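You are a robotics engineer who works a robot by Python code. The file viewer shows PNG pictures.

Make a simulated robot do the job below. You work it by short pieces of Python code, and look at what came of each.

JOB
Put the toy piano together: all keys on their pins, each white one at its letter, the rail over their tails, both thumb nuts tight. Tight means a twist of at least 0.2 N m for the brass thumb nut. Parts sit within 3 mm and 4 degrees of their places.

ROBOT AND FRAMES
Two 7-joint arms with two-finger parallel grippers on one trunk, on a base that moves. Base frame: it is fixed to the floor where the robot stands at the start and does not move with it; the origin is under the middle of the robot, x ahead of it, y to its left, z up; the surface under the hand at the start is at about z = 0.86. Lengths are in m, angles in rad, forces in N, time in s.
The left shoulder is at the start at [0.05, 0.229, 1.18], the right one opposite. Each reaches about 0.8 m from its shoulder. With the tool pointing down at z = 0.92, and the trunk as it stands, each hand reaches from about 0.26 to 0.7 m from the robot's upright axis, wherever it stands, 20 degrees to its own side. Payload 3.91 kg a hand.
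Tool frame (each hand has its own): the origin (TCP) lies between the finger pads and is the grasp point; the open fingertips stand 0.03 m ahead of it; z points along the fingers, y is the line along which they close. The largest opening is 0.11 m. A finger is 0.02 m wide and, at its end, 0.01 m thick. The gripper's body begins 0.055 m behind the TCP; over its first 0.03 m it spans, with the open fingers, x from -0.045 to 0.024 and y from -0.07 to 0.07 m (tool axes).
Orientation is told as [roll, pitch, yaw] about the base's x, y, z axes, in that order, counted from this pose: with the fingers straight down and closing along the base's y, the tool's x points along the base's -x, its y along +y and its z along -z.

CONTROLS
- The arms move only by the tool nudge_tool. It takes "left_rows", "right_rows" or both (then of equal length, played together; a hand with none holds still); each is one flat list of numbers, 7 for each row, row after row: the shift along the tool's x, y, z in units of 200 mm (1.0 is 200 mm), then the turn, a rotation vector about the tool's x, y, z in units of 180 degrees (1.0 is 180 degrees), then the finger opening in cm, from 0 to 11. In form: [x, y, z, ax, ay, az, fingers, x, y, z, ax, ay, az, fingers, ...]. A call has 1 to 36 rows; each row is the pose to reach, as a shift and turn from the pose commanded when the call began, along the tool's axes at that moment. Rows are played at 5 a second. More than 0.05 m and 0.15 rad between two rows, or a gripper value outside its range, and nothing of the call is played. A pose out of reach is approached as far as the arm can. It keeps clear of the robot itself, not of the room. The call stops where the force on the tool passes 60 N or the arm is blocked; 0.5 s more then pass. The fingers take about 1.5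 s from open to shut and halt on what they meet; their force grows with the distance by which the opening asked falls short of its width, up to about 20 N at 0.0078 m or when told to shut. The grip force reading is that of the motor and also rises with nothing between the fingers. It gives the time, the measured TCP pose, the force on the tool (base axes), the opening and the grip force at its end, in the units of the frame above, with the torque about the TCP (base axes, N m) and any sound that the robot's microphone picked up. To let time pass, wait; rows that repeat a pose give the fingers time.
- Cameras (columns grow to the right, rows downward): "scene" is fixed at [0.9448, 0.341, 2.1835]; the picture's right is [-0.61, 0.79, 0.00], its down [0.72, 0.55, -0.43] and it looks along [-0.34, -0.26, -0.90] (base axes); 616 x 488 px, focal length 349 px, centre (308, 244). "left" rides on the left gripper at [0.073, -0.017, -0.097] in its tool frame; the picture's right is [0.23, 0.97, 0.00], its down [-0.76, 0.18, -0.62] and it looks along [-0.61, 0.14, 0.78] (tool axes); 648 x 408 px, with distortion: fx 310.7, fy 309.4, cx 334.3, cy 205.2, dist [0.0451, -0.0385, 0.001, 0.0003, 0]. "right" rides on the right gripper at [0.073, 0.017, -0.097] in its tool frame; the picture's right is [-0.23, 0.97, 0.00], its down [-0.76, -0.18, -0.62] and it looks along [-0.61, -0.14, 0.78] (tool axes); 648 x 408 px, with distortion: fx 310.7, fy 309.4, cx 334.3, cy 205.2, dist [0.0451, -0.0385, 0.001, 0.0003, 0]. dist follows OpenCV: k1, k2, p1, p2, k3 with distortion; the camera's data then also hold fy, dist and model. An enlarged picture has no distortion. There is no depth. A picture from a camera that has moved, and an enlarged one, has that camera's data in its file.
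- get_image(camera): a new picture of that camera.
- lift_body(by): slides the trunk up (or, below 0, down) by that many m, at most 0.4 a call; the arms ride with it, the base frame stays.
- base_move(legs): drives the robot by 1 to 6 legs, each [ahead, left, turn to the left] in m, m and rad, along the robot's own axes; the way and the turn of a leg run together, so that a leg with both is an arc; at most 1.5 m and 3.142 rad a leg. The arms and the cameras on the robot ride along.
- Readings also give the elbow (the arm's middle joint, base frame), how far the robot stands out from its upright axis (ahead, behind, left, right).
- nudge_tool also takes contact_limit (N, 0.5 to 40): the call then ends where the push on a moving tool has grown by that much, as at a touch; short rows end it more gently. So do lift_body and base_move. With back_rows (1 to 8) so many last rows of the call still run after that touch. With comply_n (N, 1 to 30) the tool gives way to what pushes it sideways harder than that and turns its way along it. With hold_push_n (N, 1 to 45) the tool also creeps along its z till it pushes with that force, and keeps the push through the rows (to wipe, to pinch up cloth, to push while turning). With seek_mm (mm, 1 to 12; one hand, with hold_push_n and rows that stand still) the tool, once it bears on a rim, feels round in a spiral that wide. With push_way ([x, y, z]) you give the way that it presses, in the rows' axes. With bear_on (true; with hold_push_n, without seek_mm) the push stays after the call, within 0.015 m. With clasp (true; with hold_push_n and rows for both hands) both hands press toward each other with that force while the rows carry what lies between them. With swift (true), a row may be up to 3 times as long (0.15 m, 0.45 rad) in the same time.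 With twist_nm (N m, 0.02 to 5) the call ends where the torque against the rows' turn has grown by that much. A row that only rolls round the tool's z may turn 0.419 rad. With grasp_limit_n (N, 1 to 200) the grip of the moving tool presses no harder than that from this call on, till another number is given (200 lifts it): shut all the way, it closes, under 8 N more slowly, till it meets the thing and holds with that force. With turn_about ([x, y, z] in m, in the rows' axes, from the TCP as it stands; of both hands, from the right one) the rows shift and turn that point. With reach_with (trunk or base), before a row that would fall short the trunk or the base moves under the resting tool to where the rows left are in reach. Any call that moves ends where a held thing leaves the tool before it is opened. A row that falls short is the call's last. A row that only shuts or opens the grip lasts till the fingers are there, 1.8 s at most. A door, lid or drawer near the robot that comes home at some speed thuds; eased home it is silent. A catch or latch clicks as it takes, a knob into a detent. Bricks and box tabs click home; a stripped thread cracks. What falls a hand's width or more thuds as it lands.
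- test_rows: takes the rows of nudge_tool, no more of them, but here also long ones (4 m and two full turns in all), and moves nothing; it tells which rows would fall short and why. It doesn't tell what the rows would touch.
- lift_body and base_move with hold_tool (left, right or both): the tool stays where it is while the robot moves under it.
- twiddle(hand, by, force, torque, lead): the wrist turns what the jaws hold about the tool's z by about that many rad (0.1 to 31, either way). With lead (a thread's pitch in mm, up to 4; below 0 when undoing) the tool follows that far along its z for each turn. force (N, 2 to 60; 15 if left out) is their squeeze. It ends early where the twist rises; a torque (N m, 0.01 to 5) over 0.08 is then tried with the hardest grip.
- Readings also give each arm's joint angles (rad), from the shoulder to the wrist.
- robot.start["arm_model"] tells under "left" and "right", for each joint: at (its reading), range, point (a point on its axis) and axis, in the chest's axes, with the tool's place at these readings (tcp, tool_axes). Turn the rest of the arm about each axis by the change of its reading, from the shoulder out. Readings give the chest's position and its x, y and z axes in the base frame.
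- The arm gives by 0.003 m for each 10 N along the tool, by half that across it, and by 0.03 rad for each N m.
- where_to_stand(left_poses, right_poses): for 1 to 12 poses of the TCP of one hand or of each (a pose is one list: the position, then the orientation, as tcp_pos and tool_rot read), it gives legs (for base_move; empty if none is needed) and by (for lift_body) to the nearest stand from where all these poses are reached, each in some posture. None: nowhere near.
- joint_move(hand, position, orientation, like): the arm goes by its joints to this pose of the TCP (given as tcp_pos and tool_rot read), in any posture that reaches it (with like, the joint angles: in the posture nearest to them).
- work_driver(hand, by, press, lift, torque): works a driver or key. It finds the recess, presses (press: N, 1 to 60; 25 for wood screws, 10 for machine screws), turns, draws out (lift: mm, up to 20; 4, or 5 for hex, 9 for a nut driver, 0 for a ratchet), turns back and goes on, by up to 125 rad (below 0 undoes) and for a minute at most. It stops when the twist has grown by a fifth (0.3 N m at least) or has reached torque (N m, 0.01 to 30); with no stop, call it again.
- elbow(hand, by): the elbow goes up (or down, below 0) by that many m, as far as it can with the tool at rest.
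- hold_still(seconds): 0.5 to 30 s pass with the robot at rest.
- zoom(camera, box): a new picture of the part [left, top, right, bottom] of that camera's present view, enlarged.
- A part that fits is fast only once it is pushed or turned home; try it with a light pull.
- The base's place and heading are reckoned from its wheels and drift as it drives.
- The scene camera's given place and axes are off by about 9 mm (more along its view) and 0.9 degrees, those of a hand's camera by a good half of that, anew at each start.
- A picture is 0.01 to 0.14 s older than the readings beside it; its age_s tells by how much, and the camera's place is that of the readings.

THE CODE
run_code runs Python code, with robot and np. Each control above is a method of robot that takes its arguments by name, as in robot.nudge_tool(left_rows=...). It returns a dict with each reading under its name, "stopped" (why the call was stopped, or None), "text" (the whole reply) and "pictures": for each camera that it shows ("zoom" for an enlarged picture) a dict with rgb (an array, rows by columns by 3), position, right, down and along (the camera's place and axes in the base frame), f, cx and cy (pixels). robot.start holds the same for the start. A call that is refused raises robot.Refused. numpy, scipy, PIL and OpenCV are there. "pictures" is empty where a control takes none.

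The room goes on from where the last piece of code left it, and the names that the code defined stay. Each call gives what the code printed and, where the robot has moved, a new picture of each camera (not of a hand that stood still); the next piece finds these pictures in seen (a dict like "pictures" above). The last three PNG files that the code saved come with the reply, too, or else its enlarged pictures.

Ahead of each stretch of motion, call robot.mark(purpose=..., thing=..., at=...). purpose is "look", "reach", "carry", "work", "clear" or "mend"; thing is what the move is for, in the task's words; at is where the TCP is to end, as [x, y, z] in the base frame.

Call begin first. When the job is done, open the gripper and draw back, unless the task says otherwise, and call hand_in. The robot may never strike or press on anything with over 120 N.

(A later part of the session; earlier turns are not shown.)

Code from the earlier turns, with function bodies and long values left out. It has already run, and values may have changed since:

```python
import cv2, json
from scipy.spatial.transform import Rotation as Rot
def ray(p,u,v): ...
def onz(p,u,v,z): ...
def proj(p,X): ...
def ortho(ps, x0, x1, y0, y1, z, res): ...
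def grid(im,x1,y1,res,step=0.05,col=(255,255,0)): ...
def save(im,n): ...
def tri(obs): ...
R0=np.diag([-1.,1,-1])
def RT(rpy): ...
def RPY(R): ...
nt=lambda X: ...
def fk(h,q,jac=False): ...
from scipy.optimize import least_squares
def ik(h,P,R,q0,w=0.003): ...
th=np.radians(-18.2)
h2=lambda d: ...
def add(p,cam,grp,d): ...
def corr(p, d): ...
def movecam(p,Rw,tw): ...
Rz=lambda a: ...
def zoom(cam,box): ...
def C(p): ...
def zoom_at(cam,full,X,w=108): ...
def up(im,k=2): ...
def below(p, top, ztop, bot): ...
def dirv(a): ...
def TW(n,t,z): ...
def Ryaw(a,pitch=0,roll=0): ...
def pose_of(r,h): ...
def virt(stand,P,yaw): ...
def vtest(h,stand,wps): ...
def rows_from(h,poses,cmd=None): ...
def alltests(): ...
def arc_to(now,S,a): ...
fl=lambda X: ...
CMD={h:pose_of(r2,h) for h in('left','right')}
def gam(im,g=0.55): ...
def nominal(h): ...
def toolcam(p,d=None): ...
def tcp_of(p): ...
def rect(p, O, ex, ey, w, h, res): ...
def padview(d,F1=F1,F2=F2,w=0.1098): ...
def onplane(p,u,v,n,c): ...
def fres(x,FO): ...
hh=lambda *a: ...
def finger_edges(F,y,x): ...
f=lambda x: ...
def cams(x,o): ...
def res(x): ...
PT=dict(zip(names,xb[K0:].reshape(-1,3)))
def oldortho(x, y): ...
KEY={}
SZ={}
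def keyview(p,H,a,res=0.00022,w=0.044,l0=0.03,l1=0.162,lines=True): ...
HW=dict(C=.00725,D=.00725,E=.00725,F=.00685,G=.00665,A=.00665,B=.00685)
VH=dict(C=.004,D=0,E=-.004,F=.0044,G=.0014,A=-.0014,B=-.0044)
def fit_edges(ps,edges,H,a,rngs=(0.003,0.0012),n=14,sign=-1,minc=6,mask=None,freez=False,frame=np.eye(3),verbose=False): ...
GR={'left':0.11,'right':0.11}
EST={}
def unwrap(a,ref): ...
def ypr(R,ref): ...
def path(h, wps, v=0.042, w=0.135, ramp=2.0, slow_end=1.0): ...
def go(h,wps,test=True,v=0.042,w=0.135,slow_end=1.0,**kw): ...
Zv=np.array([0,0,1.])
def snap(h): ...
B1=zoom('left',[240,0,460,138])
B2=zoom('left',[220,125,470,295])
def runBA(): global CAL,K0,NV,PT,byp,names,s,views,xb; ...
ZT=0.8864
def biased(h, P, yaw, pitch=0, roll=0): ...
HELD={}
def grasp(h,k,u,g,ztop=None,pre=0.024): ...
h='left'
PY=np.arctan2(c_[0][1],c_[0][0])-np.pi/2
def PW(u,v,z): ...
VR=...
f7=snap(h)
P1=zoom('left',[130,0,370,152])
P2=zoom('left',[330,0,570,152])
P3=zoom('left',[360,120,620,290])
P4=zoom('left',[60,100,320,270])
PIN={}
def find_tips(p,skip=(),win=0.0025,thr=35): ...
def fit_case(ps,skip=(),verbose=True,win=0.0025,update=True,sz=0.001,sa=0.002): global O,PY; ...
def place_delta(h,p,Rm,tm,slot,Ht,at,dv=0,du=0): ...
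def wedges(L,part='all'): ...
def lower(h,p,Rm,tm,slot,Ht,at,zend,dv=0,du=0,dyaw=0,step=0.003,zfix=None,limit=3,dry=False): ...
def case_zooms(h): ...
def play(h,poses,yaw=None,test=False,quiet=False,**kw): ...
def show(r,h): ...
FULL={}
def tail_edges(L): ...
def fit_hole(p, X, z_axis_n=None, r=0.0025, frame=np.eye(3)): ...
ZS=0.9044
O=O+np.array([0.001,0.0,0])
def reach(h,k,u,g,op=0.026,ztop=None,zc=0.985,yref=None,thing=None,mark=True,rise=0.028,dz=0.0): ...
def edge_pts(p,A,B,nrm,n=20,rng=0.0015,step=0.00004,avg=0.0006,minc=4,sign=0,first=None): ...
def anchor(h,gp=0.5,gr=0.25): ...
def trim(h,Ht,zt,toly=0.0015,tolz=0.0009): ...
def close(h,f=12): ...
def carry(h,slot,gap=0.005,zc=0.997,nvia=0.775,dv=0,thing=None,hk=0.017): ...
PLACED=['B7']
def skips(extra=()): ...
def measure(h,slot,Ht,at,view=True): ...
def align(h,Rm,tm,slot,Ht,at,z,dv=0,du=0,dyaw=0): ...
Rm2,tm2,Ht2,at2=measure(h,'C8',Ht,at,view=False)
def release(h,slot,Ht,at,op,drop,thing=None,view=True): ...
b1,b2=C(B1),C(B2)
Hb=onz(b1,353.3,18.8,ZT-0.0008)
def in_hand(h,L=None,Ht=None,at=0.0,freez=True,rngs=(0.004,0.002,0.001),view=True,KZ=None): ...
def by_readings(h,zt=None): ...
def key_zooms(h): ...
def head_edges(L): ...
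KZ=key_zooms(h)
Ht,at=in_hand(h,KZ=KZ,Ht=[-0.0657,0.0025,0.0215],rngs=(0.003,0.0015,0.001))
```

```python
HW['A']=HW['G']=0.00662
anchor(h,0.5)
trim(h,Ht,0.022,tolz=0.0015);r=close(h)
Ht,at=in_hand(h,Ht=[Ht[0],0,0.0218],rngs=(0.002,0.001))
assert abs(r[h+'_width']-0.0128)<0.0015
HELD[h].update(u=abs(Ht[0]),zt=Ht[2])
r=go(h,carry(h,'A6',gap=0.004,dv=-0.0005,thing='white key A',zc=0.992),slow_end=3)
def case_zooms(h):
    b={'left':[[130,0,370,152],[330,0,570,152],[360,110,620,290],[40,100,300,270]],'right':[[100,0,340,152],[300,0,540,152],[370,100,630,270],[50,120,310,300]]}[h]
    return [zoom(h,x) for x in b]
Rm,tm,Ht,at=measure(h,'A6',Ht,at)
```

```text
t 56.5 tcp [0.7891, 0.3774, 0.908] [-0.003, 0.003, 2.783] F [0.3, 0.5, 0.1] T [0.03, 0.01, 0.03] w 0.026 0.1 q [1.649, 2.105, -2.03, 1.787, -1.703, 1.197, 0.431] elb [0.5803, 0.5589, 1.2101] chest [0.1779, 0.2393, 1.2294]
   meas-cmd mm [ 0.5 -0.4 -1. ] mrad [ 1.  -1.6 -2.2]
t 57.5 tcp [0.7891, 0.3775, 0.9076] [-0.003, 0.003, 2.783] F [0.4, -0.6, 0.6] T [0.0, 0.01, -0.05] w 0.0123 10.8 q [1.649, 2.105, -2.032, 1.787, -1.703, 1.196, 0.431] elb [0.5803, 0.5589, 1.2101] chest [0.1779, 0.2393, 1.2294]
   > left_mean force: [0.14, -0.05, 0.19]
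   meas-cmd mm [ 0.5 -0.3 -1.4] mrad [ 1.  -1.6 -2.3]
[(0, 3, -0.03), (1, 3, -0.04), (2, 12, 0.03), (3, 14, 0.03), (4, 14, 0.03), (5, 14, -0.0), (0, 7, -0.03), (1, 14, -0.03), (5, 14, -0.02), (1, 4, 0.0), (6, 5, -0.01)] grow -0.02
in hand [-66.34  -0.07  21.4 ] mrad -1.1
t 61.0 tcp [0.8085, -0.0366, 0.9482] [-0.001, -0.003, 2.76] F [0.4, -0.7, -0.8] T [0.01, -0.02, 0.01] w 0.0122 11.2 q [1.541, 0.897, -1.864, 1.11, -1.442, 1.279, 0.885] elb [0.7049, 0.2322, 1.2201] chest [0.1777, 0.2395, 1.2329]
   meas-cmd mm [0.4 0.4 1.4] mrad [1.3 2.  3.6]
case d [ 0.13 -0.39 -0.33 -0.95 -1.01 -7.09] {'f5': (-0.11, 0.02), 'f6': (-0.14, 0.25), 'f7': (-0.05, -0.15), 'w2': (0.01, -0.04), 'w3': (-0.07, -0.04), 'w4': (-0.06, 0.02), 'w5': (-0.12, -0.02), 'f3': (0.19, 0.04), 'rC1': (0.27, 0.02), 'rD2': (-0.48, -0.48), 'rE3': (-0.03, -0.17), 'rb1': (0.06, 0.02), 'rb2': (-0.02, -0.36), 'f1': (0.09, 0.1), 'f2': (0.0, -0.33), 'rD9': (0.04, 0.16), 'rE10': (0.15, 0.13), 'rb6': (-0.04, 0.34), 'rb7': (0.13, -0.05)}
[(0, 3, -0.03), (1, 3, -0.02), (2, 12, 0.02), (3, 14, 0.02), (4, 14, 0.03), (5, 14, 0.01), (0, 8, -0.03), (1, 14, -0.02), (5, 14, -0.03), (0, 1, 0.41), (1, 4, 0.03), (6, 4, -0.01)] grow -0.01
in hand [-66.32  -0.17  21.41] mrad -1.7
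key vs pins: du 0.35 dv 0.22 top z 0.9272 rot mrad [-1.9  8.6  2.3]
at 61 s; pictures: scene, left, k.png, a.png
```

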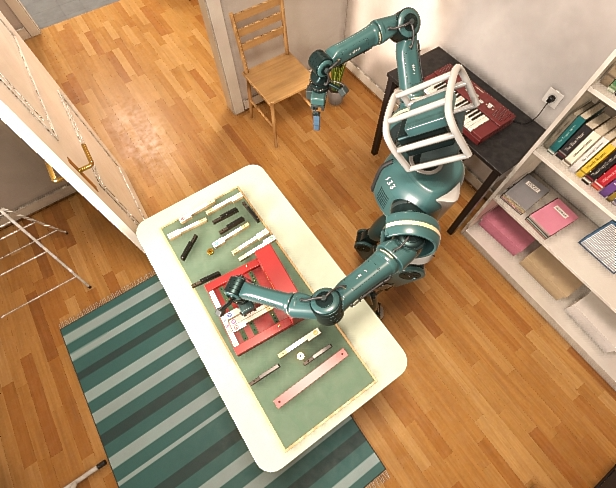

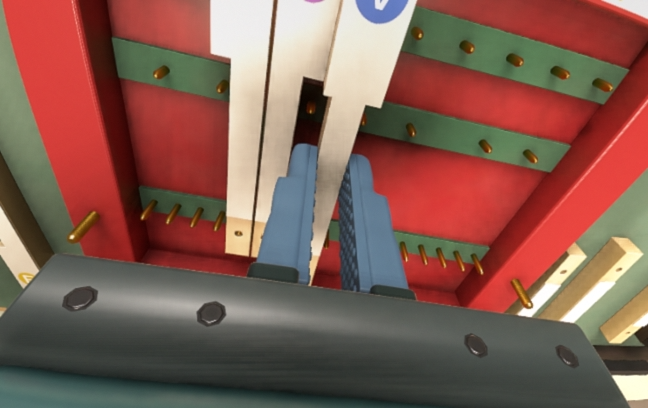

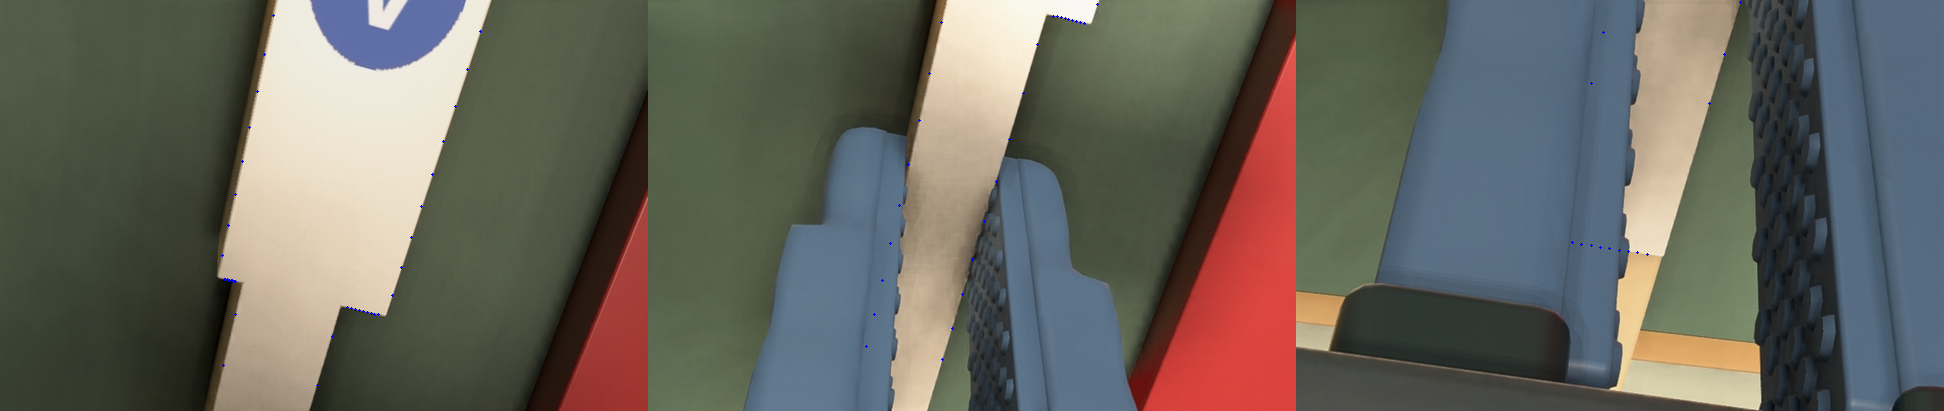

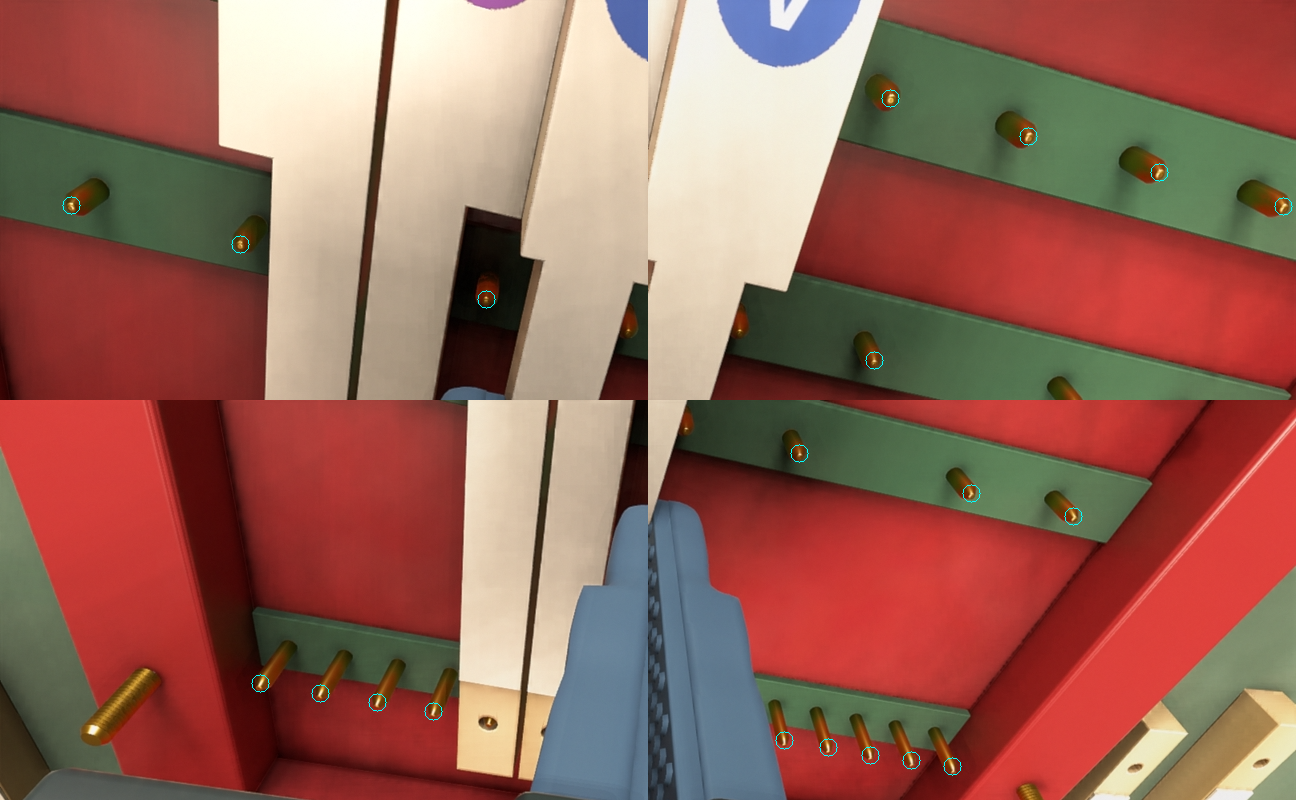

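```python
VR.update(b1=-.09583,b2=-.0687,b3=-.02625,b5=.02625,b6=.0687,b7=.09583);HW['D']=0.00703
for i in range(1,8): PIN['f%d'%i][1]=VR['b%d'%i];PIN['rb%d'%i][1]=VR['b%d'%i]
PS=case_zooms(h);Rm,tm,obs=fit_case([C(p) for p in PS],skip=skips(['A6']),win=0.0035,sa=0.0008)
r=lower(h,FULL[h],Rm,tm,'A6',Ht,at,0.9042,dv=-0.0003,step=0.0028)
Rm2,tm2,Ht2,at2=measure(h,'A6',Ht,at,view=False)
```

```text
case d [ 0.19 -0.4  -0.23 -1.13 -0.61 -6.99] {'f5': (-0.13, 0.07), 'f6': (-0.17, 0.02), 'f7': (-0.08, -0.03), 'w2': (-0.04, -0.0), 'w3': (-0.12, -0.0), 'w4': (-0.11, 0.05), 'w5': (-0.17, 0.01), 'f3': (0.17, 0.02), 'rC1': (0.3, 0.07), 'rD2': (-0.45, -0.44), 'rE3': (0.01, -0.13), 'rb1': (0.09, -0.1), 'rb2': (0.01, -0.11), 'f1': (0.07, -0.03), 'f2': (-0.02, -0.09), 'rD9': (0.09, 0.1), 'rE10': (0.21, 0.04), 'rb6': (0.02, 0.09), 'rb7': (0.2, 0.04)}
key vs pins: du 0.28 dv 0.22 top z 0.9271 rot mrad [-2.2  8.3  2.4]
t 62.9 tcp [0.8073, -0.038, 0.935] [-0.001, -0.001, 2.751] F [-2.3, 1.9, -1.2] T [0.05, 0.03, 0.02] w 0.0122 10.4 q [1.515, 0.887, -1.864, 1.094, -1.443, 1.26, 0.874] elb [0.7017, 0.23, 1.2149] chest [0.1775, 0.2397, 1.2329]
   > stopped in row 7 (left hand): the force on the tool changed by as much as was asked; the commanded pose now lies on the row's line, as far along as the tool got
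   meas-cmd mm [-0.1  1.1 -0. ] mrad [ 1.3  0.9 -2.1]
case d [ 0.82  0.65  0.02 -0.77 -2.67 -7.59] {'f6': (-0.32, 0.04), 'f7': (-0.25, 0.01), 'w3': (-0.15, 0.02), 'w4': (-0.19, 0.04), 'w5': (-0.25, -0.02), 'f3': (0.07, -0.05), 'rC1': (-0.44, -0.53), 'rD2': (0.25, 0.0), 'rE3': (-0.27, -0.27), 'rb1': (0.05, -0.11), 'rb2': (0.32, 0.07), 'f1': (0.1, 0.05), 'f2': (-0.03, -0.07), 'rD9': (0.16, 0.02), 'rE10': (0.07, 0.04), 'rb6': (0.06, 0.03), 'rb7': (-0.03, 0.08)}
[(0, 3, -0.05), (1, 3, -0.02), (2, 12, 0.04), (3, 14, 0.03), (4, 14, 0.03), (5, 14, 0.01), (0, 8, -0.05), (1, 14, -0.02), (5, 14, -0.04), (0, 1, 0.56), (1, 4, 0.02), (6, 5, -0.03)] grow -0.01
in hand [-66.27   0.07  21.22] mrad 2.3
key vs pins: du -0.96 dv -0.55 top z 0.9152 rot mrad [ 0.3  9.7 -1.2]
at 63 s; pictures: scene, left, 232_zoom.png, 233_zoom.png, 234_zoom.png
```

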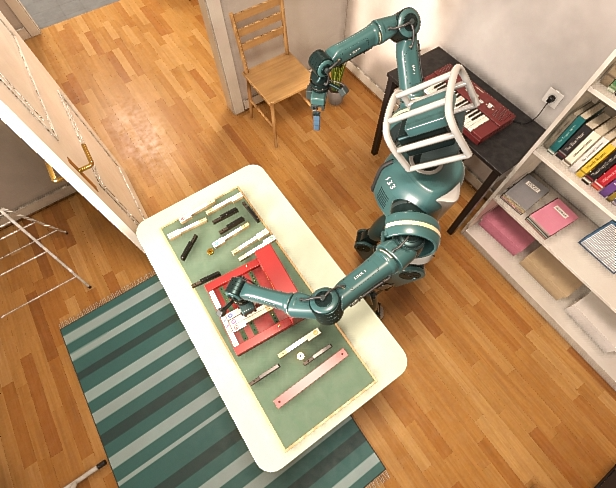

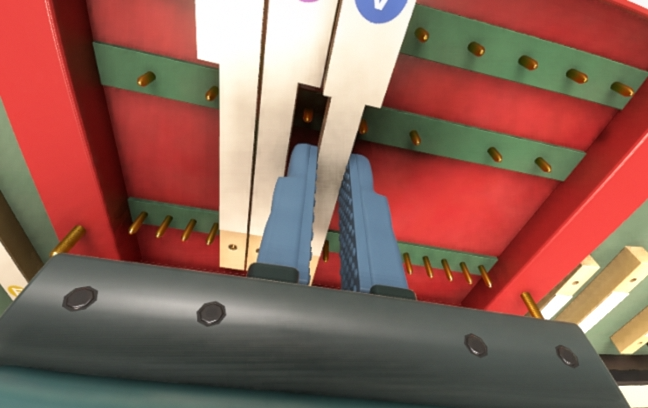

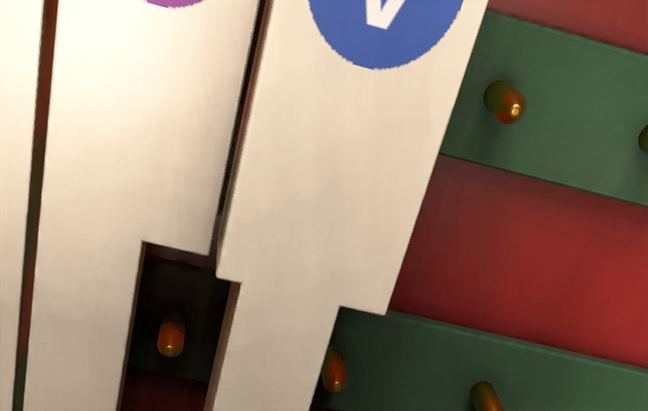

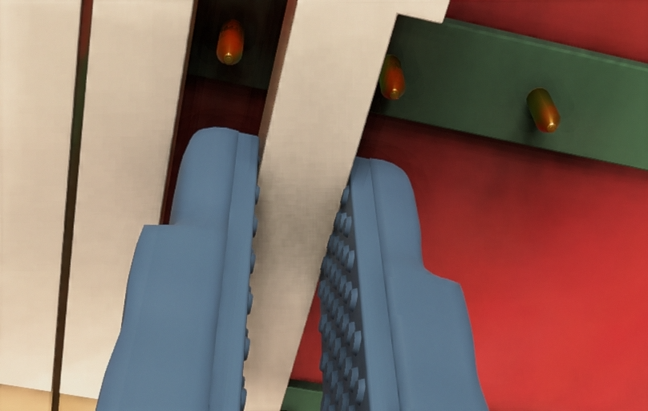

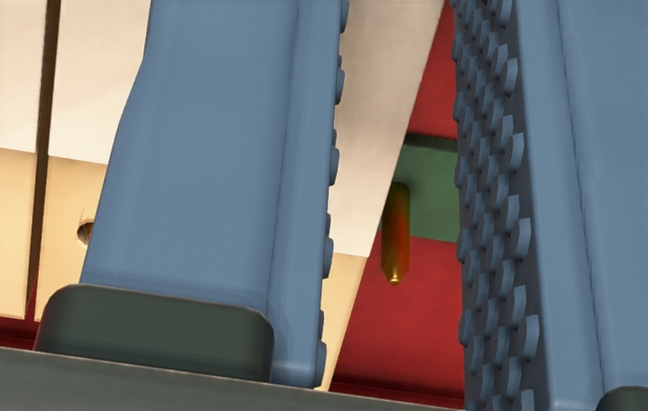

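```python
PS=case_zooms(h);cps=[C(p) for p in PS]
for sl in('B7','C8'):
    H0=Rm2@np.array([0,VR[sl],ZS])+tm2;e=[x for x in head_edges(sl[0])]
    H1,a1_=fit_edges(cps,e,H0,0,frame=Rm2,verbose=True,rngs=(0.002,0.001),freez=True);print(sl,((Rm2.T@(H1-tm2)-[0,VR[sl],ZS])*1e3).round(2),a1_)
    print(fit_hole(cps[3],H0-Zv*0.0008) and ((Rm2.T@(fit_hole(cps[3],H0-Zv*0.0008)[0]-tm2)-[0,VR[sl],ZS])*1e3).round(2))
P5=zoom('left',[400,15,508,83]);P6=zoom('left',[120,195,228,263]);P7=zoom('left',[390,235,498,303]);P8=zoom('left',[250,60,400,155])
ims=[]
for p in(P5,P6,P7,P8):
    im=p['rgb'][:400].copy();c=C(p)
    for k,X in PIN.items():
        u,v=proj(c,Rm2@X+tm2)
        if abs(u)<2000 and abs(v)<2000: cv2.drawMarker(im,(int(round(u)),int(round(v))),(0,255,255),cv2.MARKER_CROSS,7,1)
    ims.append(im)
save(np.vstack([np.hstack(ims[:2]),np.hstack(ims[2:])]),'a.png')
```

```text
[(0, 7, -0.01), (1, 6, -0.03), (2, 10, -0.0), (3, 12, 0.01), (4, 14, 0.0), (3, 3, 0.01), (0, 12, -0.0), (1, 9, -0.01), (5, 9, 0.01)] grow -0.07
B7 [-1.22 -0.04  1.82] -0.0039948621651703835
[-1.23  0.38 -0.79]
[(0, 8, -0.0), (1, 7, -0.01), (2, 7, -0.02), (3, 9, -0.01), (4, 14, -0.0), (0, 11, 0.02), (1, 12, 0.03)] grow 0.13
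C8 [-1.67  0.84 -0.22] -0.0030432073543410153
[-2.43  0.65 -0.78]
at 63 s; pictures: a.png
```

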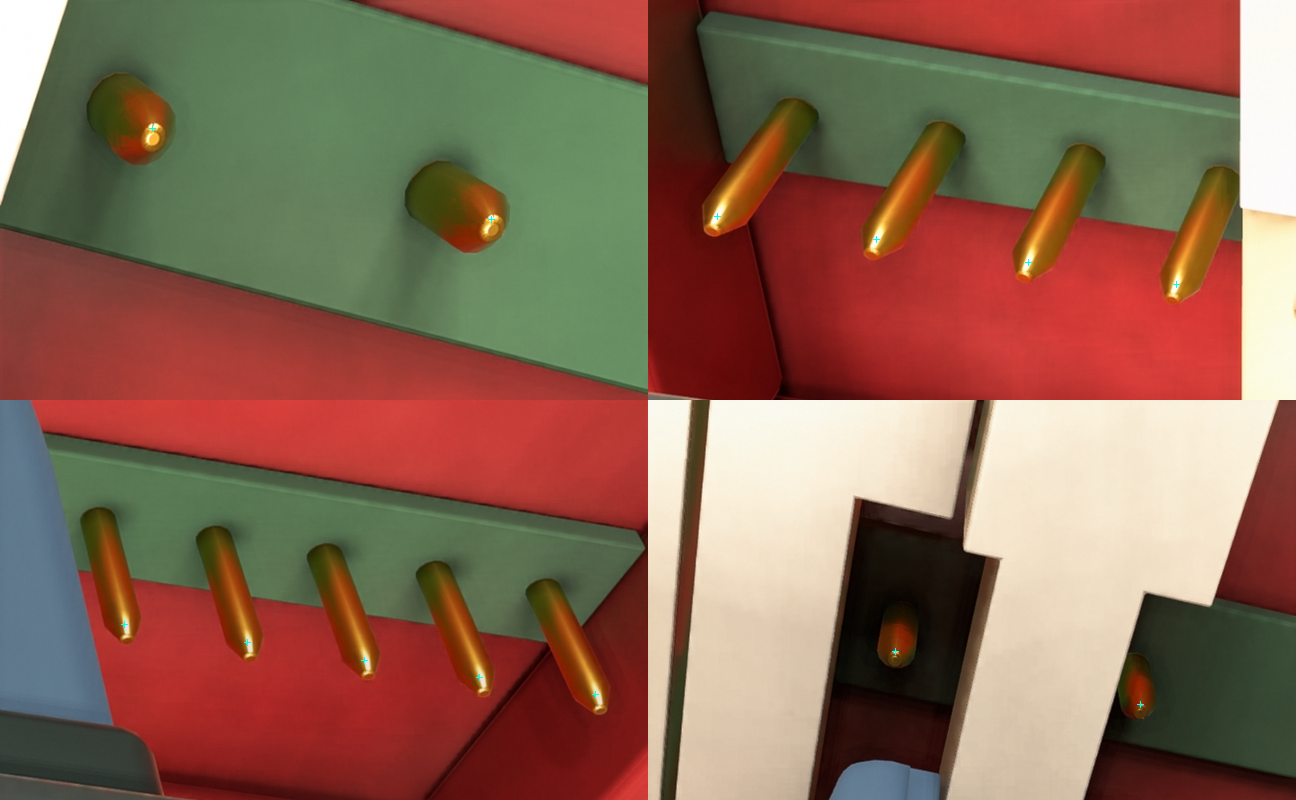

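```python
MP=dict(zr=0.9052,zf=0.8992,uf=0.126,ub=0.084,cone=0.0032,r=0.002,rt=0.0006,zfelt=0.8874,e0=-0.008,e1=0.008,e2=0.076,e3=0.092,e4=0.118,e5=0.134)
PK=[('r'+k,k) for k in VR]+[('w%d'%(i+1),i) for i in range(10)]+[('f%d'%(i+1),'b%d'%(i+1)) for i in range(7)]
def pinpos(k,i,M):
    return (0,VR[i],M['zr']) if k[0]=='r' else (M['uf'],(i-4.5)*0.0235,M['zf']) if k[0]=='w' else (M['ub'],VR[i],M['zf'])
def feats(cam,M):
    # edge samples (point, search direction, tangent, tag) of the case as seen from cam (case frame)
    out=[]
    for k,i in PK:
        u,v,zt=pinpos(k,i,M);d=np.array([u-cam[0],v-cam[1],0]);D=np.linalg.norm(d);d/=D;s=np.array([-d[1],d[0],0]);c=np.array([u,v,0.]);tn=D/(cam[2]-zt);zs=zt-M['cone']
        for z in(zs-0.0008,zs-0.003):
            for sg in(1,-1): out.append((c+sg*M['r']*s+Zv*z,sg*s,d,k))
        if M['rt']+M['cone']*tn>M['r']: out.append((c+M['rt']*d+Zv*zt,d,s,k))
        else: out.append((c+M['r']*d+Zv*zs,d,s,k))
    for j in range(6):
        for v in np.arange(-0.112,0.113,0.007): out.append((np.array([M['e%d'%j],v,M['zfelt']]),np.array([1. if j%2 else -1,0,0]),np.array([0,1.,0]),'e%d'%j))
    return out
def boxes(placed,held=None):
    B=[]
    for sl in placed:
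        if sl[0]=='b': B.append(((-0.019,VR[sl]-0.0055,0.887),(0.1,VR[sl]+0.0055,0.917)))
        else:
            B.append(((-0.019,VR[sl]-HW[sl[0]],0.887),(0.103,VR[sl]+HW[sl[0]],0.905)));c=VR[sl]+VH[sl[0]];B.append(((0.102,c-0.0113,0.887),(0.1522,c+0.0113,0.905)))
    return B+[((-0.05,0.1185,0.87),(0.176,0.149,0.9066)),((-0.05,-0.149,0.87),(0.176,-0.1185,0.9066)),((-0.113,-0.148,0.87),(-0.047,0.148,0.974)),((0.155,-0.12,0.87),(0.176,0.12,0.898))]
def hidden(o,X,B,m=0.0012):
    X=np.atleast_2d(X);hid=np.zeros(len(X),bool);d=X-o;d[np.abs(d)<1e-9]=1e-9
    for lo,hi in B:
        t0=(np.array(lo)-m-o)/d;t1=(np.array(hi)+m-o)/d;a=np.minimum(t0,t1).max(1);b=np.maximum(t0,t1).min(1);hid|=(a<b)&(a<1)&(b>0)
    return hid
def tool_boxes(w,held=None):
    B=[((-0.05,-0.075,-0.09),(0.024,0.075,-0.052))]
    for s in(1,-1):
        B+=[((-0.01,min(s*w/2,s*(w/2+0.011)),-0.06),(0.01,max(s*w/2,s*(w/2+0.011)),0.031)),((-0.012,min(s*w/2,s*(w/2+0.017)),-0.06),(0.012,max(s*w/2,s*(w/2+0.017)),0.003))]
    if held is not None:
        Ht,at,L=held
        kb=[((-0.019,-0.0055,-0.017),(0.02,0.0055,0.0)),((0.019,-0.0055,-0.017),(0.1,0.0055,0.012))] if L=='k' else [((-0.019,-HW[L],-0.017),(0.103,HW[L],0)),((0.102,VH[L]-0.0113,-0.017),(0.1522,VH[L]+0.0113,0))]
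        for lo,hi in kb:
            a=Ht+R0@Rz(at)@lo;b=Ht+R0@Rz(at)@hi;B.append((np.minimum(a,b),np.maximum(a,b)))
    return B
def case_obs(ps,Rm,tm,M,placed,tb,rng):
    obs=[];c0=C(ps[0]);cam=Rm.T@(c0['position']-tm);Fs=feats(cam,M);X=np.array([f[0] for f in Fs]);P,R=tcp_of(ps[0])
    vis=~hidden(cam,X,boxes(placed))&~hidden(R.T@(c0['position']-P),(X@Rm.T+tm-P)@R,tb)
    pb=[((u-.002,v-.002,0.888),(u+.002,v+.002,z)) for u,v,z in(pinpos(k,i,M) for k,i in PK)];hp=hidden(cam,X,pb,0.0008)
    for p in ps:
        c=C(p);uv=proj(c,X@Rm.T+tm);ok=vis&(uv[:,0]>5)&(uv[:,0]<643)&(uv[:,1]>5)&(uv[:,1]<403)
        for j in np.where(ok)[0]:
            A,n,t,tag=Fs[j]
            if tag[0]=='e' and hp[j]: continue
            Aw=Rm@A+tm;e=edge_pts(c,Aw,Aw+Rm@t*1e-5,Rm@n,n=1,rng=min(rng,0.0012) if tag[0]!='e' else rng,step=0.00005,avg=0.0002 if tag[0]!='e' else 0.001,minc=2.5)
            if len(e): obs.append((j,ray(c,*e[0])[0],tag))
    return c0['position'],cam,obs
def case_res(o,cam,obs,Rm,tm,M):
    Fs=feats(cam,M);oc=Rm.T@(o-tm);J=[j for j,_,_ in obs];A=np.array([Fs[j][0] for j in J]);n=np.array([Fs[j][1] for j in J]);d=np.array([x[1] for x in obs])@Rm
    X=oc+d*((A[:,2]-oc[2])/d[:,2])[:,None];return ((X-A)*n).sum(1)
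def cpose(x):
    Rm=Rot.from_rotvec([x[4],x[5],0]).as_matrix()@Rz(PY+x[3]);return Rm,O+x[:3]+Zv*0.9-Rm@(Zv*0.9)
PP=case_zooms(h)
VW=[([P1,P2,P3,P4],[],tool_boxes(0.013,(np.array([0.0602,0,0.0222]),0,'B')),np.array([0,0.0008,0.0007,-0.001,0.001,-0.0015])),(PP+[P5,P6,P7],['B7','C8'],tool_boxes(0.0125,(Ht2,at2,'A')),np.array([-0.0002,0.001,0,-0.001,0,0]))]
ims=[]
for ps_,pl,tb,x in VW:
    Rq,tq=cpose(x);ims.append(np.max([rect(C(p),Rq@np.array([0.145,0.12,0.8874])+tq,-Rq[:,1],-Rq[:,0],0.24,0.165,0.0003) for p in ps_[:4]],0))
    for j in range(6): ims[-1][int(round((0.145-MP['e%d'%j])/0.0003)),::4]=(255,255,0)
save(np.hstack(ims),'a.png')
```

```text
at 63 s; pictures: a.png
```

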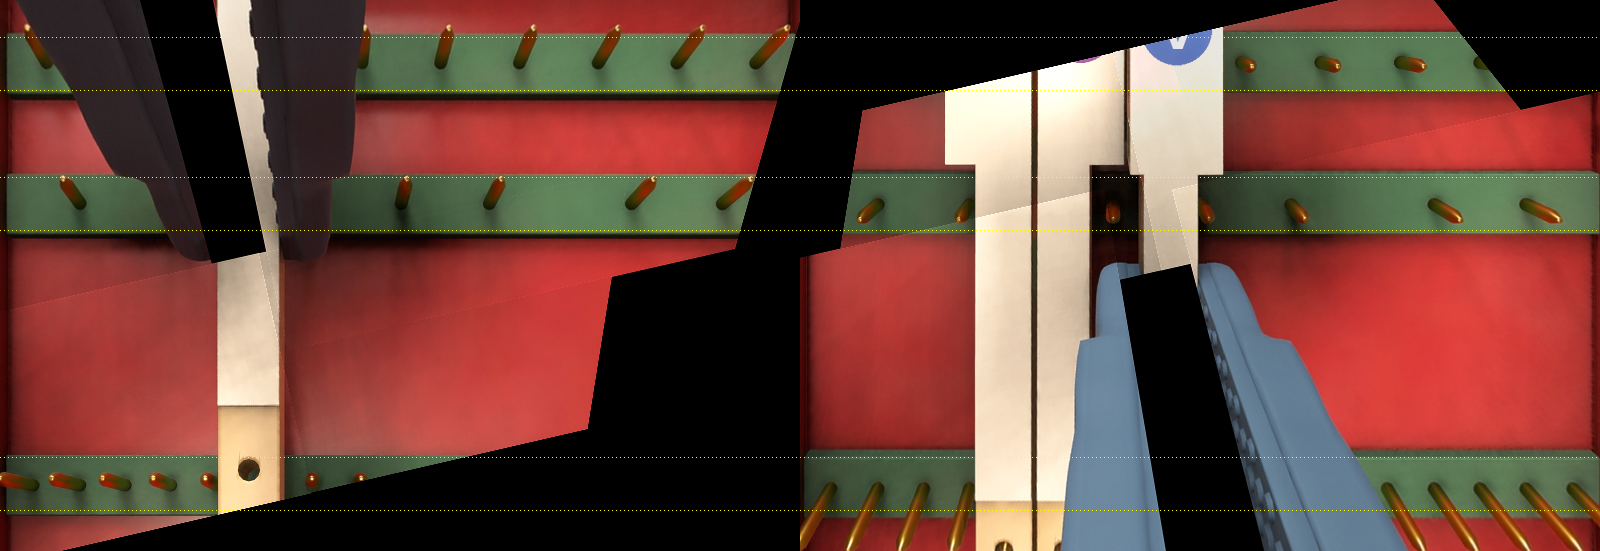

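```python
MP=dict(zr=0.9052,zf=0.8992,uf=0.126,ub=0.084,cone=0.0032,r=0.002,rt=0.0006,zfelt=0.8877,hwf=0.009)
def feats(cam,M):
    out=[]
    for k,i in PK:
        u,v,zt=pinpos(k,i,M);d=np.array([u-cam[0],v-cam[1],0]);D=np.linalg.norm(d);d/=D;s=np.array([-d[1],d[0],0]);c=np.array([u,v,0.]);tn=D/(cam[2]-zt);zs=zt-M['cone']
        for z in(zs-0.0008,zs-0.003):
            for sg in(1,-1): out.append((c+sg*M['r']*s+Zv*z,sg*s,d,k))
        if M['rt']+M['cone']*tn>M['r']: out.append((c+M['rt']*d+Zv*zt,d,s,k+'t'))
        else: out.append((c+M['r']*d+Zv*zs,d,s,k+'t'))
    sg=1. if cam[0]<0.06 else -1.
    for j,u in enumerate((0,M['ub'],M['uf'])):
        for v in np.arange(-0.112,0.113,0.007): out.append((np.array([u+sg*M['hwf'],v,M['zfelt']]),np.array([sg,0,0]),np.array([0,1.,0]),'e%d'%j))
    return out
fr=['zf','uf','ub','cone','r','zfelt','hwf'];sig=np.array([1,.5,.5,1,.1,1,.2])*1e-3;M0=dict(MP);xs=[v[3].copy() for v in VW]
for rng in(0.002,0.001,0.0007):
    OBS=[case_obs(v[0],*cpose(x),MP,v[1],v[2],rng) for v,x in zip(VW,xs)]
    def f(z):
        M=dict(M0);M.update({k:M0[k]+z[12+i] for i,k in enumerate(fr)});out=[]
        for i,ob in enumerate(OBS): out+=[case_res(*ob,*cpose(z[6*i:6*i+6]),M)/0.0001,z[6*i+4:6*i+6]/0.003]
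        return np.concatenate(out+[z[12:]/sig])
    s=least_squares(f,np.r_[xs[0],xs[1],[MP[k]-M0[k] for k in fr]],loss='cauchy',x_scale=0.001);xs=[s.x[:6],s.x[6:12]];MP.update({k:M0[k]+s.x[12+i] for i,k in enumerate(fr)})
    print([len(o[2]) for o in OBS],np.median(np.abs(s.fun))*0.1,(s.x[:12]*1e3).round(2),{k:round(v*1e3,2) for k,v in MP.items()})
for ob,x in zip(OBS,xs):
    rr=case_res(*ob,*cpose(x),MP)*1e3;tg=np.array([t[0]+('t' if t[-1]=='t' else '')+(t[1] if t[0]=='e' else '') for _,_,t in ob[2]])
    print({t:(int((tg==t).sum()),round(float(np.median(rr[tg==t])),2),round(float(np.std(rr[tg==t])),2)) for t in sorted(set(tg))})
place_delta(h,f7,*cpose(xs[0]),'B7',np.array([0.0604,-0.00016,0.0222]),0.0041)
Rq,tq=cpose(xs[1]);place_delta(h,FULL[h],Rq,tq,'A6',Ht2,at2)
for sl in('B7','C8'):
    H0=Rq@np.array([0,VR[sl],ZS])+tq
    H1,a1_=fit_edges([C(p) for p in PP],head_edges(sl[0]),H0,0,frame=Rq,rngs=(0.002,0.001),freez=True);print(sl,((Rq.T@(H1-tq)-[0,VR[sl],ZS])*1e3).round(2),a1_)
```

```text
[119, 198] 0.05359414426816598 [-0.43  1.02  0.46 -2.15  1.92  3.92  0.34  0.76  0.18 -0.54  0.01  2.04] {'zr': 905.2, 'zf': np.float64(900.11), 'uf': np.float64(126.12), 'ub': np.float64(84.04), 'cone': np.float64(4.99), 'r': np.float64(1.96), 'rt': 0.6, 'zfelt': np.float64(889.01), 'hwf': np.float64(8.8)}
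[120, 205] 0.042993469367070374 [-0.48  1.    0.27 -1.91  0.49 -0.    0.37  0.77  0.51 -0.06  0.09  5.31] {'zr': 905.2, 'zf': np.float64(899.89), 'uf': np.float64(126.11), 'ub': np.float64(84.04), 'cone': np.float64(8.89), 'r': np.float64(1.99), 'rt': 0.6, 'zfelt': np.float64(888.53), 'hwf': np.float64(8.95)}
[122, 201] 0.04881789290123195 [-0.49  1.05  0.36 -2.08 -0.11  0.    0.42  0.79  0.6  -0.03  1.34  7.32] {'zr': 905.2, 'zf': np.float64(899.66), 'uf': np.float64(126.15), 'ub': np.float64(84.0), 'cone': np.float64(8.01), 'r': np.float64(1.89), 'rt': 0.6, 'zfelt': np.float64(888.36), 'hwf': np.float64(9.02)}
{np.str_('e0'): (15, -0.0, 0.02), np.str_('e1'): (15, 0.02, 0.04), np.str_('e2'): (10, -0.05, 0.05), np.str_('f'): (21, -0.03, 0.08), np.str_('ft'): (4, 0.09, 0.26), np.str_('r'): (25, 0.01, 0.05), np.str_('rt'): (7, -0.14, 0.21), np.str_('w'): (20, -0.06, 0.09), np.str_('wt'): (5, 0.15, 0.06)}
{np.str_('e0'): (12, -0.01, 0.04), np.str_('e1'): (30, 0.03, 0.05), np.str_('e2'): (18, -0.09, 0.12), np.str_('f'): (34, -0.0, 0.15), np.str_('ft'): (10, -0.23, 0.33), np.str_('r'): (62, 0.01, 0.06), np.str_('rt'): (8, 0.0, 0.03), np.str_('w'): (22, -0.03, 0.14), np.str_('wt'): (5, -0.07, 0.21)}
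key vs pins: du -0.68 dv 0.38 top z 0.9292 rot mrad [2.1 0.3 2. ]
key vs pins: du -0.76 dv -0.55 top z 0.9146 rot mrad [ 2.2 -5.7 -2. ]
B7 [-0.59 -0.33  4.09] -0.0027228899130732676
C8 [-1.25  0.51  0.9 ] -0.00044342179537875407
at 63 s; pictures: none, as the robot has not moved
```

```python
for k in('A','B','C8','E10','G','D','F'):
    p=C(SZ[k]);H,a=KEY[k] if k!='B' else (PT['hB'],th+np.pi+0.005);L=k[0];e=wedges(L)+[x for x in head_edges(L) if abs(x[0][0]-0.1022)<1e-6]+[([-.019,-.004,-.0008],[-.019,.004,-.0008],[-1,0,0])]
    H,a=fit_edges([p],wedges(L),H,a);R=Rz(a);hc=fit_hole(p,H-Zv*0.0008)[0];o=[]
    for A,B,nr in e[2:]:
        uv=edge_pts(p,H+R@A,H+R@B,R@nr,n=10,rng=0.002,sign=-1,first=False)
        X=(onz(p,uv[:,0],uv[:,1],H[2]+A[2])-hc)@R;o.append(round(float(np.median(X[:,0 if nr[0] else 1]))*1e3,2))
    print(k,o)
```

```text
A [9.99, -12.82, 152.86, 14.08, 101.43, 101.45, -18.78]
B [7.11, -15.77, 152.21, 14.0, 101.51, -19.12]
C8 [15.38, -7.42, 152.18, 14.18, 101.62, -19.24]
E10 [7.45, -15.44, 151.98, 13.93, 101.13, -19.12]
G [13.16, -10.23, 152.15, 13.87, 100.98, 101.05, -19.08]
D [11.52, -11.77, 151.9, 14.0, 100.92, 100.99, -19.84]
F [16.0, -7.23, 152.01, 13.96, 101.13, -19.47]
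at 63 s; pictures: none, as the robot has not moved
```

```python
def head_edges(L):
    hw=HW[L];vh=VH[L];h=0.01127;us=0.1016
    e=[([.04,s*hw,0],[.098,s*hw,0],[0,s,0]) for s in(1,-1)]+[([.105,vh+s*h,0],[.135,vh+s*h,0],[0,s,0]) for s in(1,-1)]
    if vh+h-hw>0.002: e.append(([us,hw+.0009,0],[us,vh+h-.0009,0],[-1,0,0]))
    if -hw-(vh-h)>0.002: e.append(([us,-hw-.0009,0],[us,vh-h+.0009,0],[-1,0,0]))
    e.append(([.0143,-hw+.002,0],[.0143,hw-.002,0],[-1,0,0]))
    return e
def down(h,dz,du=0,dv=0,step=0.0025,limit=3):
    P,R=CMD[h];d=dirv(PY)*du+dirv(PY+np.pi/2)*dv;n=int(np.ceil(dz/step))
    poses=([(P+d,R,GR[h])] if du or dv else [])+[(P+d-Zv*z,R,GR[h]) for z in np.linspace(0,dz,n+1)[1:]]
    return play(h,poses,contact_limit=limit)
r=down(h,0.0108,du=-0.0009,dv=0.0003,limit=5)
MP.update(cone=0.005,r=0.002,rt=0.0007,hwf=0.009,uf=0.126,ub=0.084,zf=0.8995,zfelt=0.8882)
def fit_case2(h,placed,tb,x0=None,rngs=(0.0025,0.001,0.0007),ps=None,sa=0.002):
    ps=ps or case_zooms(h);x=np.zeros(6) if x0 is None else x0.copy()
    for rng in rngs:
        ob=case_obs(ps,*cpose(x),MP,placed,tb,rng)
        s=least_squares(lambda z:np.r_[case_res(*ob,*cpose(z),MP)/0.0001,z[:2]/0.005,z[2]/0.001,z[3]/0.01,z[4:]/sa],x,loss='cauchy',x_scale=0.001);x=s.x
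    rr=np.abs(s.fun[:-6])*0.1;print('case',(x*1e3).round(2),len(rr),'med',np.median(rr).round(3),'inl',(rr<0.2).mean().round(2))
    return (*cpose(x),x,ps)
Rq,tq,xq,PP=fit_case2(h,['B7','C8'],tool_boxes(0.0125,(Ht2,at2,'A')))
Ht2,at2=in_hand(h,Ht=Ht2,at=at2-np.pi,rngs=(0.0015,0.0008),view=False);place_delta(h,FULL[h],Rq,tq,'A6',Ht2,at2)
def seated(ps,Rq,tq,slots,tail):
    for sl in slots:
        H0=Rq@np.array([0,VR[sl],ZS])+tq
        H1,a1_=fit_edges([C(p) for p in ps],tail_edges(sl[0]) if tail else head_edges(sl[0]),H0,0,frame=Rq,rngs=(0.0015,0.0008),freez=False);print(sl,((Rq.T@(H1-tq)-[0,VR[sl],ZS])*1e3).round(2),round(a1_*1e3,1))
seated(PP,Rq,tq,['B7','C8'],False)
```

```text
t 64.4 tcp [0.8083, -0.0387, 0.9267] [0.001, 0.0, 2.751] F [-0.3, 0.6, 4.2] T [0.05, -0.02, 0.0] w 0.0122 9.9 q [1.496, 0.881, -1.862, 1.086, -1.445, 1.239, 0.871] elb [0.699, 0.2275, 1.2118] chest [0.1763, 0.2383, 1.2332]
   meas-cmd mm [ 0.9 -0.7  1.8] mrad [-1.2  0.8 -2.2]
case [ 0.52 -0.93  0.46 -0.53  1.92  8.07] 110 med 0.06 inl 0.78
[(0, 4, -0.02), (1, 3, -0.0), (2, 12, 0.0), (3, 14, 0.0), (4, 14, 0.02), (5, 14, 0.02), (0, 8, -0.02), (1, 14, -0.01), (5, 14, -0.03), (0, 1, 0.59), (1, 4, 0.03), (6, 5, -0.0)] grow -0.07
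in hand [-6.561e+01  1.000e-02  2.071e+01] mrad 2.0
key vs pins: du -0.16 dv -0.19 top z 0.9060 rot mrad [-0.6 -7.6 -1.9]
B7 [-0.96  0.21 -0.01] -5.2
C8 [-0.86  0.65 -0.01] -0.0
at 64 s; pictures: scene, left, 254_zoom.png, 255_zoom.png, 256_zoom.png
```

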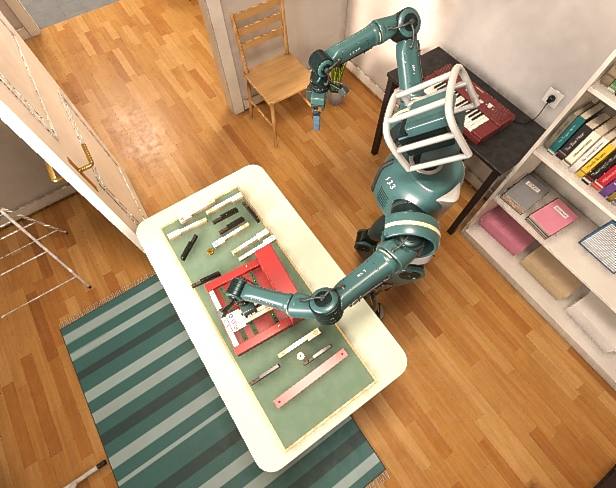

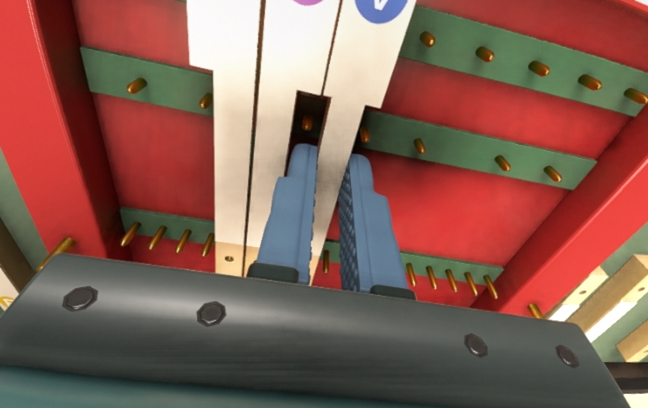

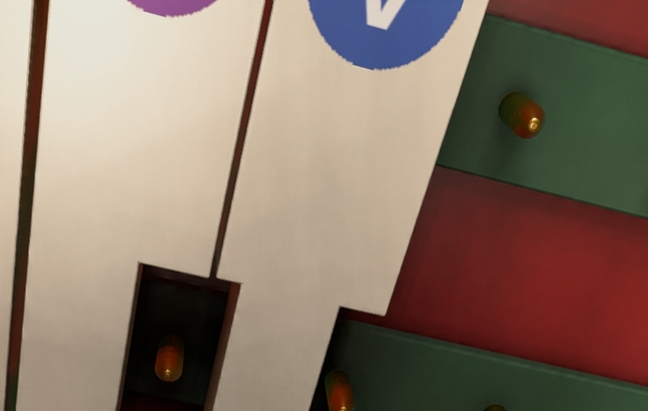

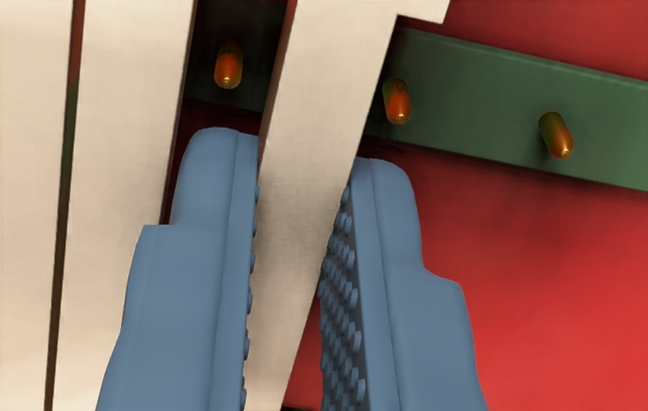

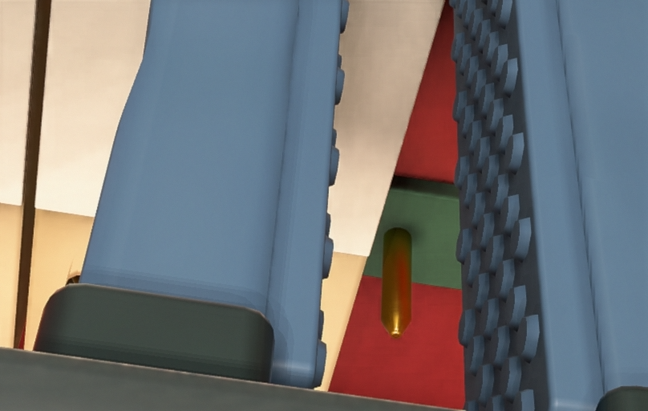

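```python
robot.mark(purpose='clear',thing='white key A',at=fl(CMD[h][0]+Zv*0.03))
r=play(h,[(CMD[h][0],CMD[h][1],0.0168)]);PLACED.append('A6')
KZ=key_zooms(h);save(np.hstack([p['rgb'] for p in KZ]),'a.png')
print(nt(KEY['E10'][0]+dirv(KEY['E10'][1])*0.056))
r=go(h,reach(h,'E10',0.056,0.005,op=0.028,thing='white key E',zc=0.978),slow_end=4)
Ht,at=in_hand(h,Ht=by_readings(h),rngs=(0.003,0.0015,0.001))
```

```text
t 65.4 tcp [0.8082, -0.0386, 0.9266] [0.0, 0.0, 2.751] F [-0.7, 0.5, -0.1] T [0.01, -0.01, 0.01] w 0.0164 0.1 q [1.497, 0.883, -1.862, 1.089, -1.447, 1.239, 0.873] elb [0.7024, 0.2273, 1.2113] chest [0.1768, 0.238, 1.2331]
   > left_mean force: [-0.04, -0.07, 0.19]
   meas-cmd mm [ 0.9 -0.7  1.8] mrad [-0.4  0.7 -2.7]
(0.704, 0.425)
t 68.1 tcp [0.8012, 0.1835, 0.911] [0.0, 0.001, 2.823] F [0.0, -0.5, -0.5] T [0.02, -0.03, -0.01] w 0.0275 0.0 q [1.489, 1.555, -1.911, 1.681, -1.623, 1.15, 0.888] elb [0.6854, 0.4329, 1.2219] chest [0.1768, 0.238, 1.2331]
   meas-cmd mm [1.1 0.8 0.1] mrad [-1.1 -0.7  2.1]
by readings [55.14  1.23 25.15]
[(0, 4, 0.01), (1, 5, 0.01), (2, 14, -0.0), (0, 13, 0.0), (1, 12, -0.0)] grow 0.02
in hand [56.2  -0.09 24.04] mrad 1.0
at 68 s; pictures: scene, left, a.png, k.png
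```

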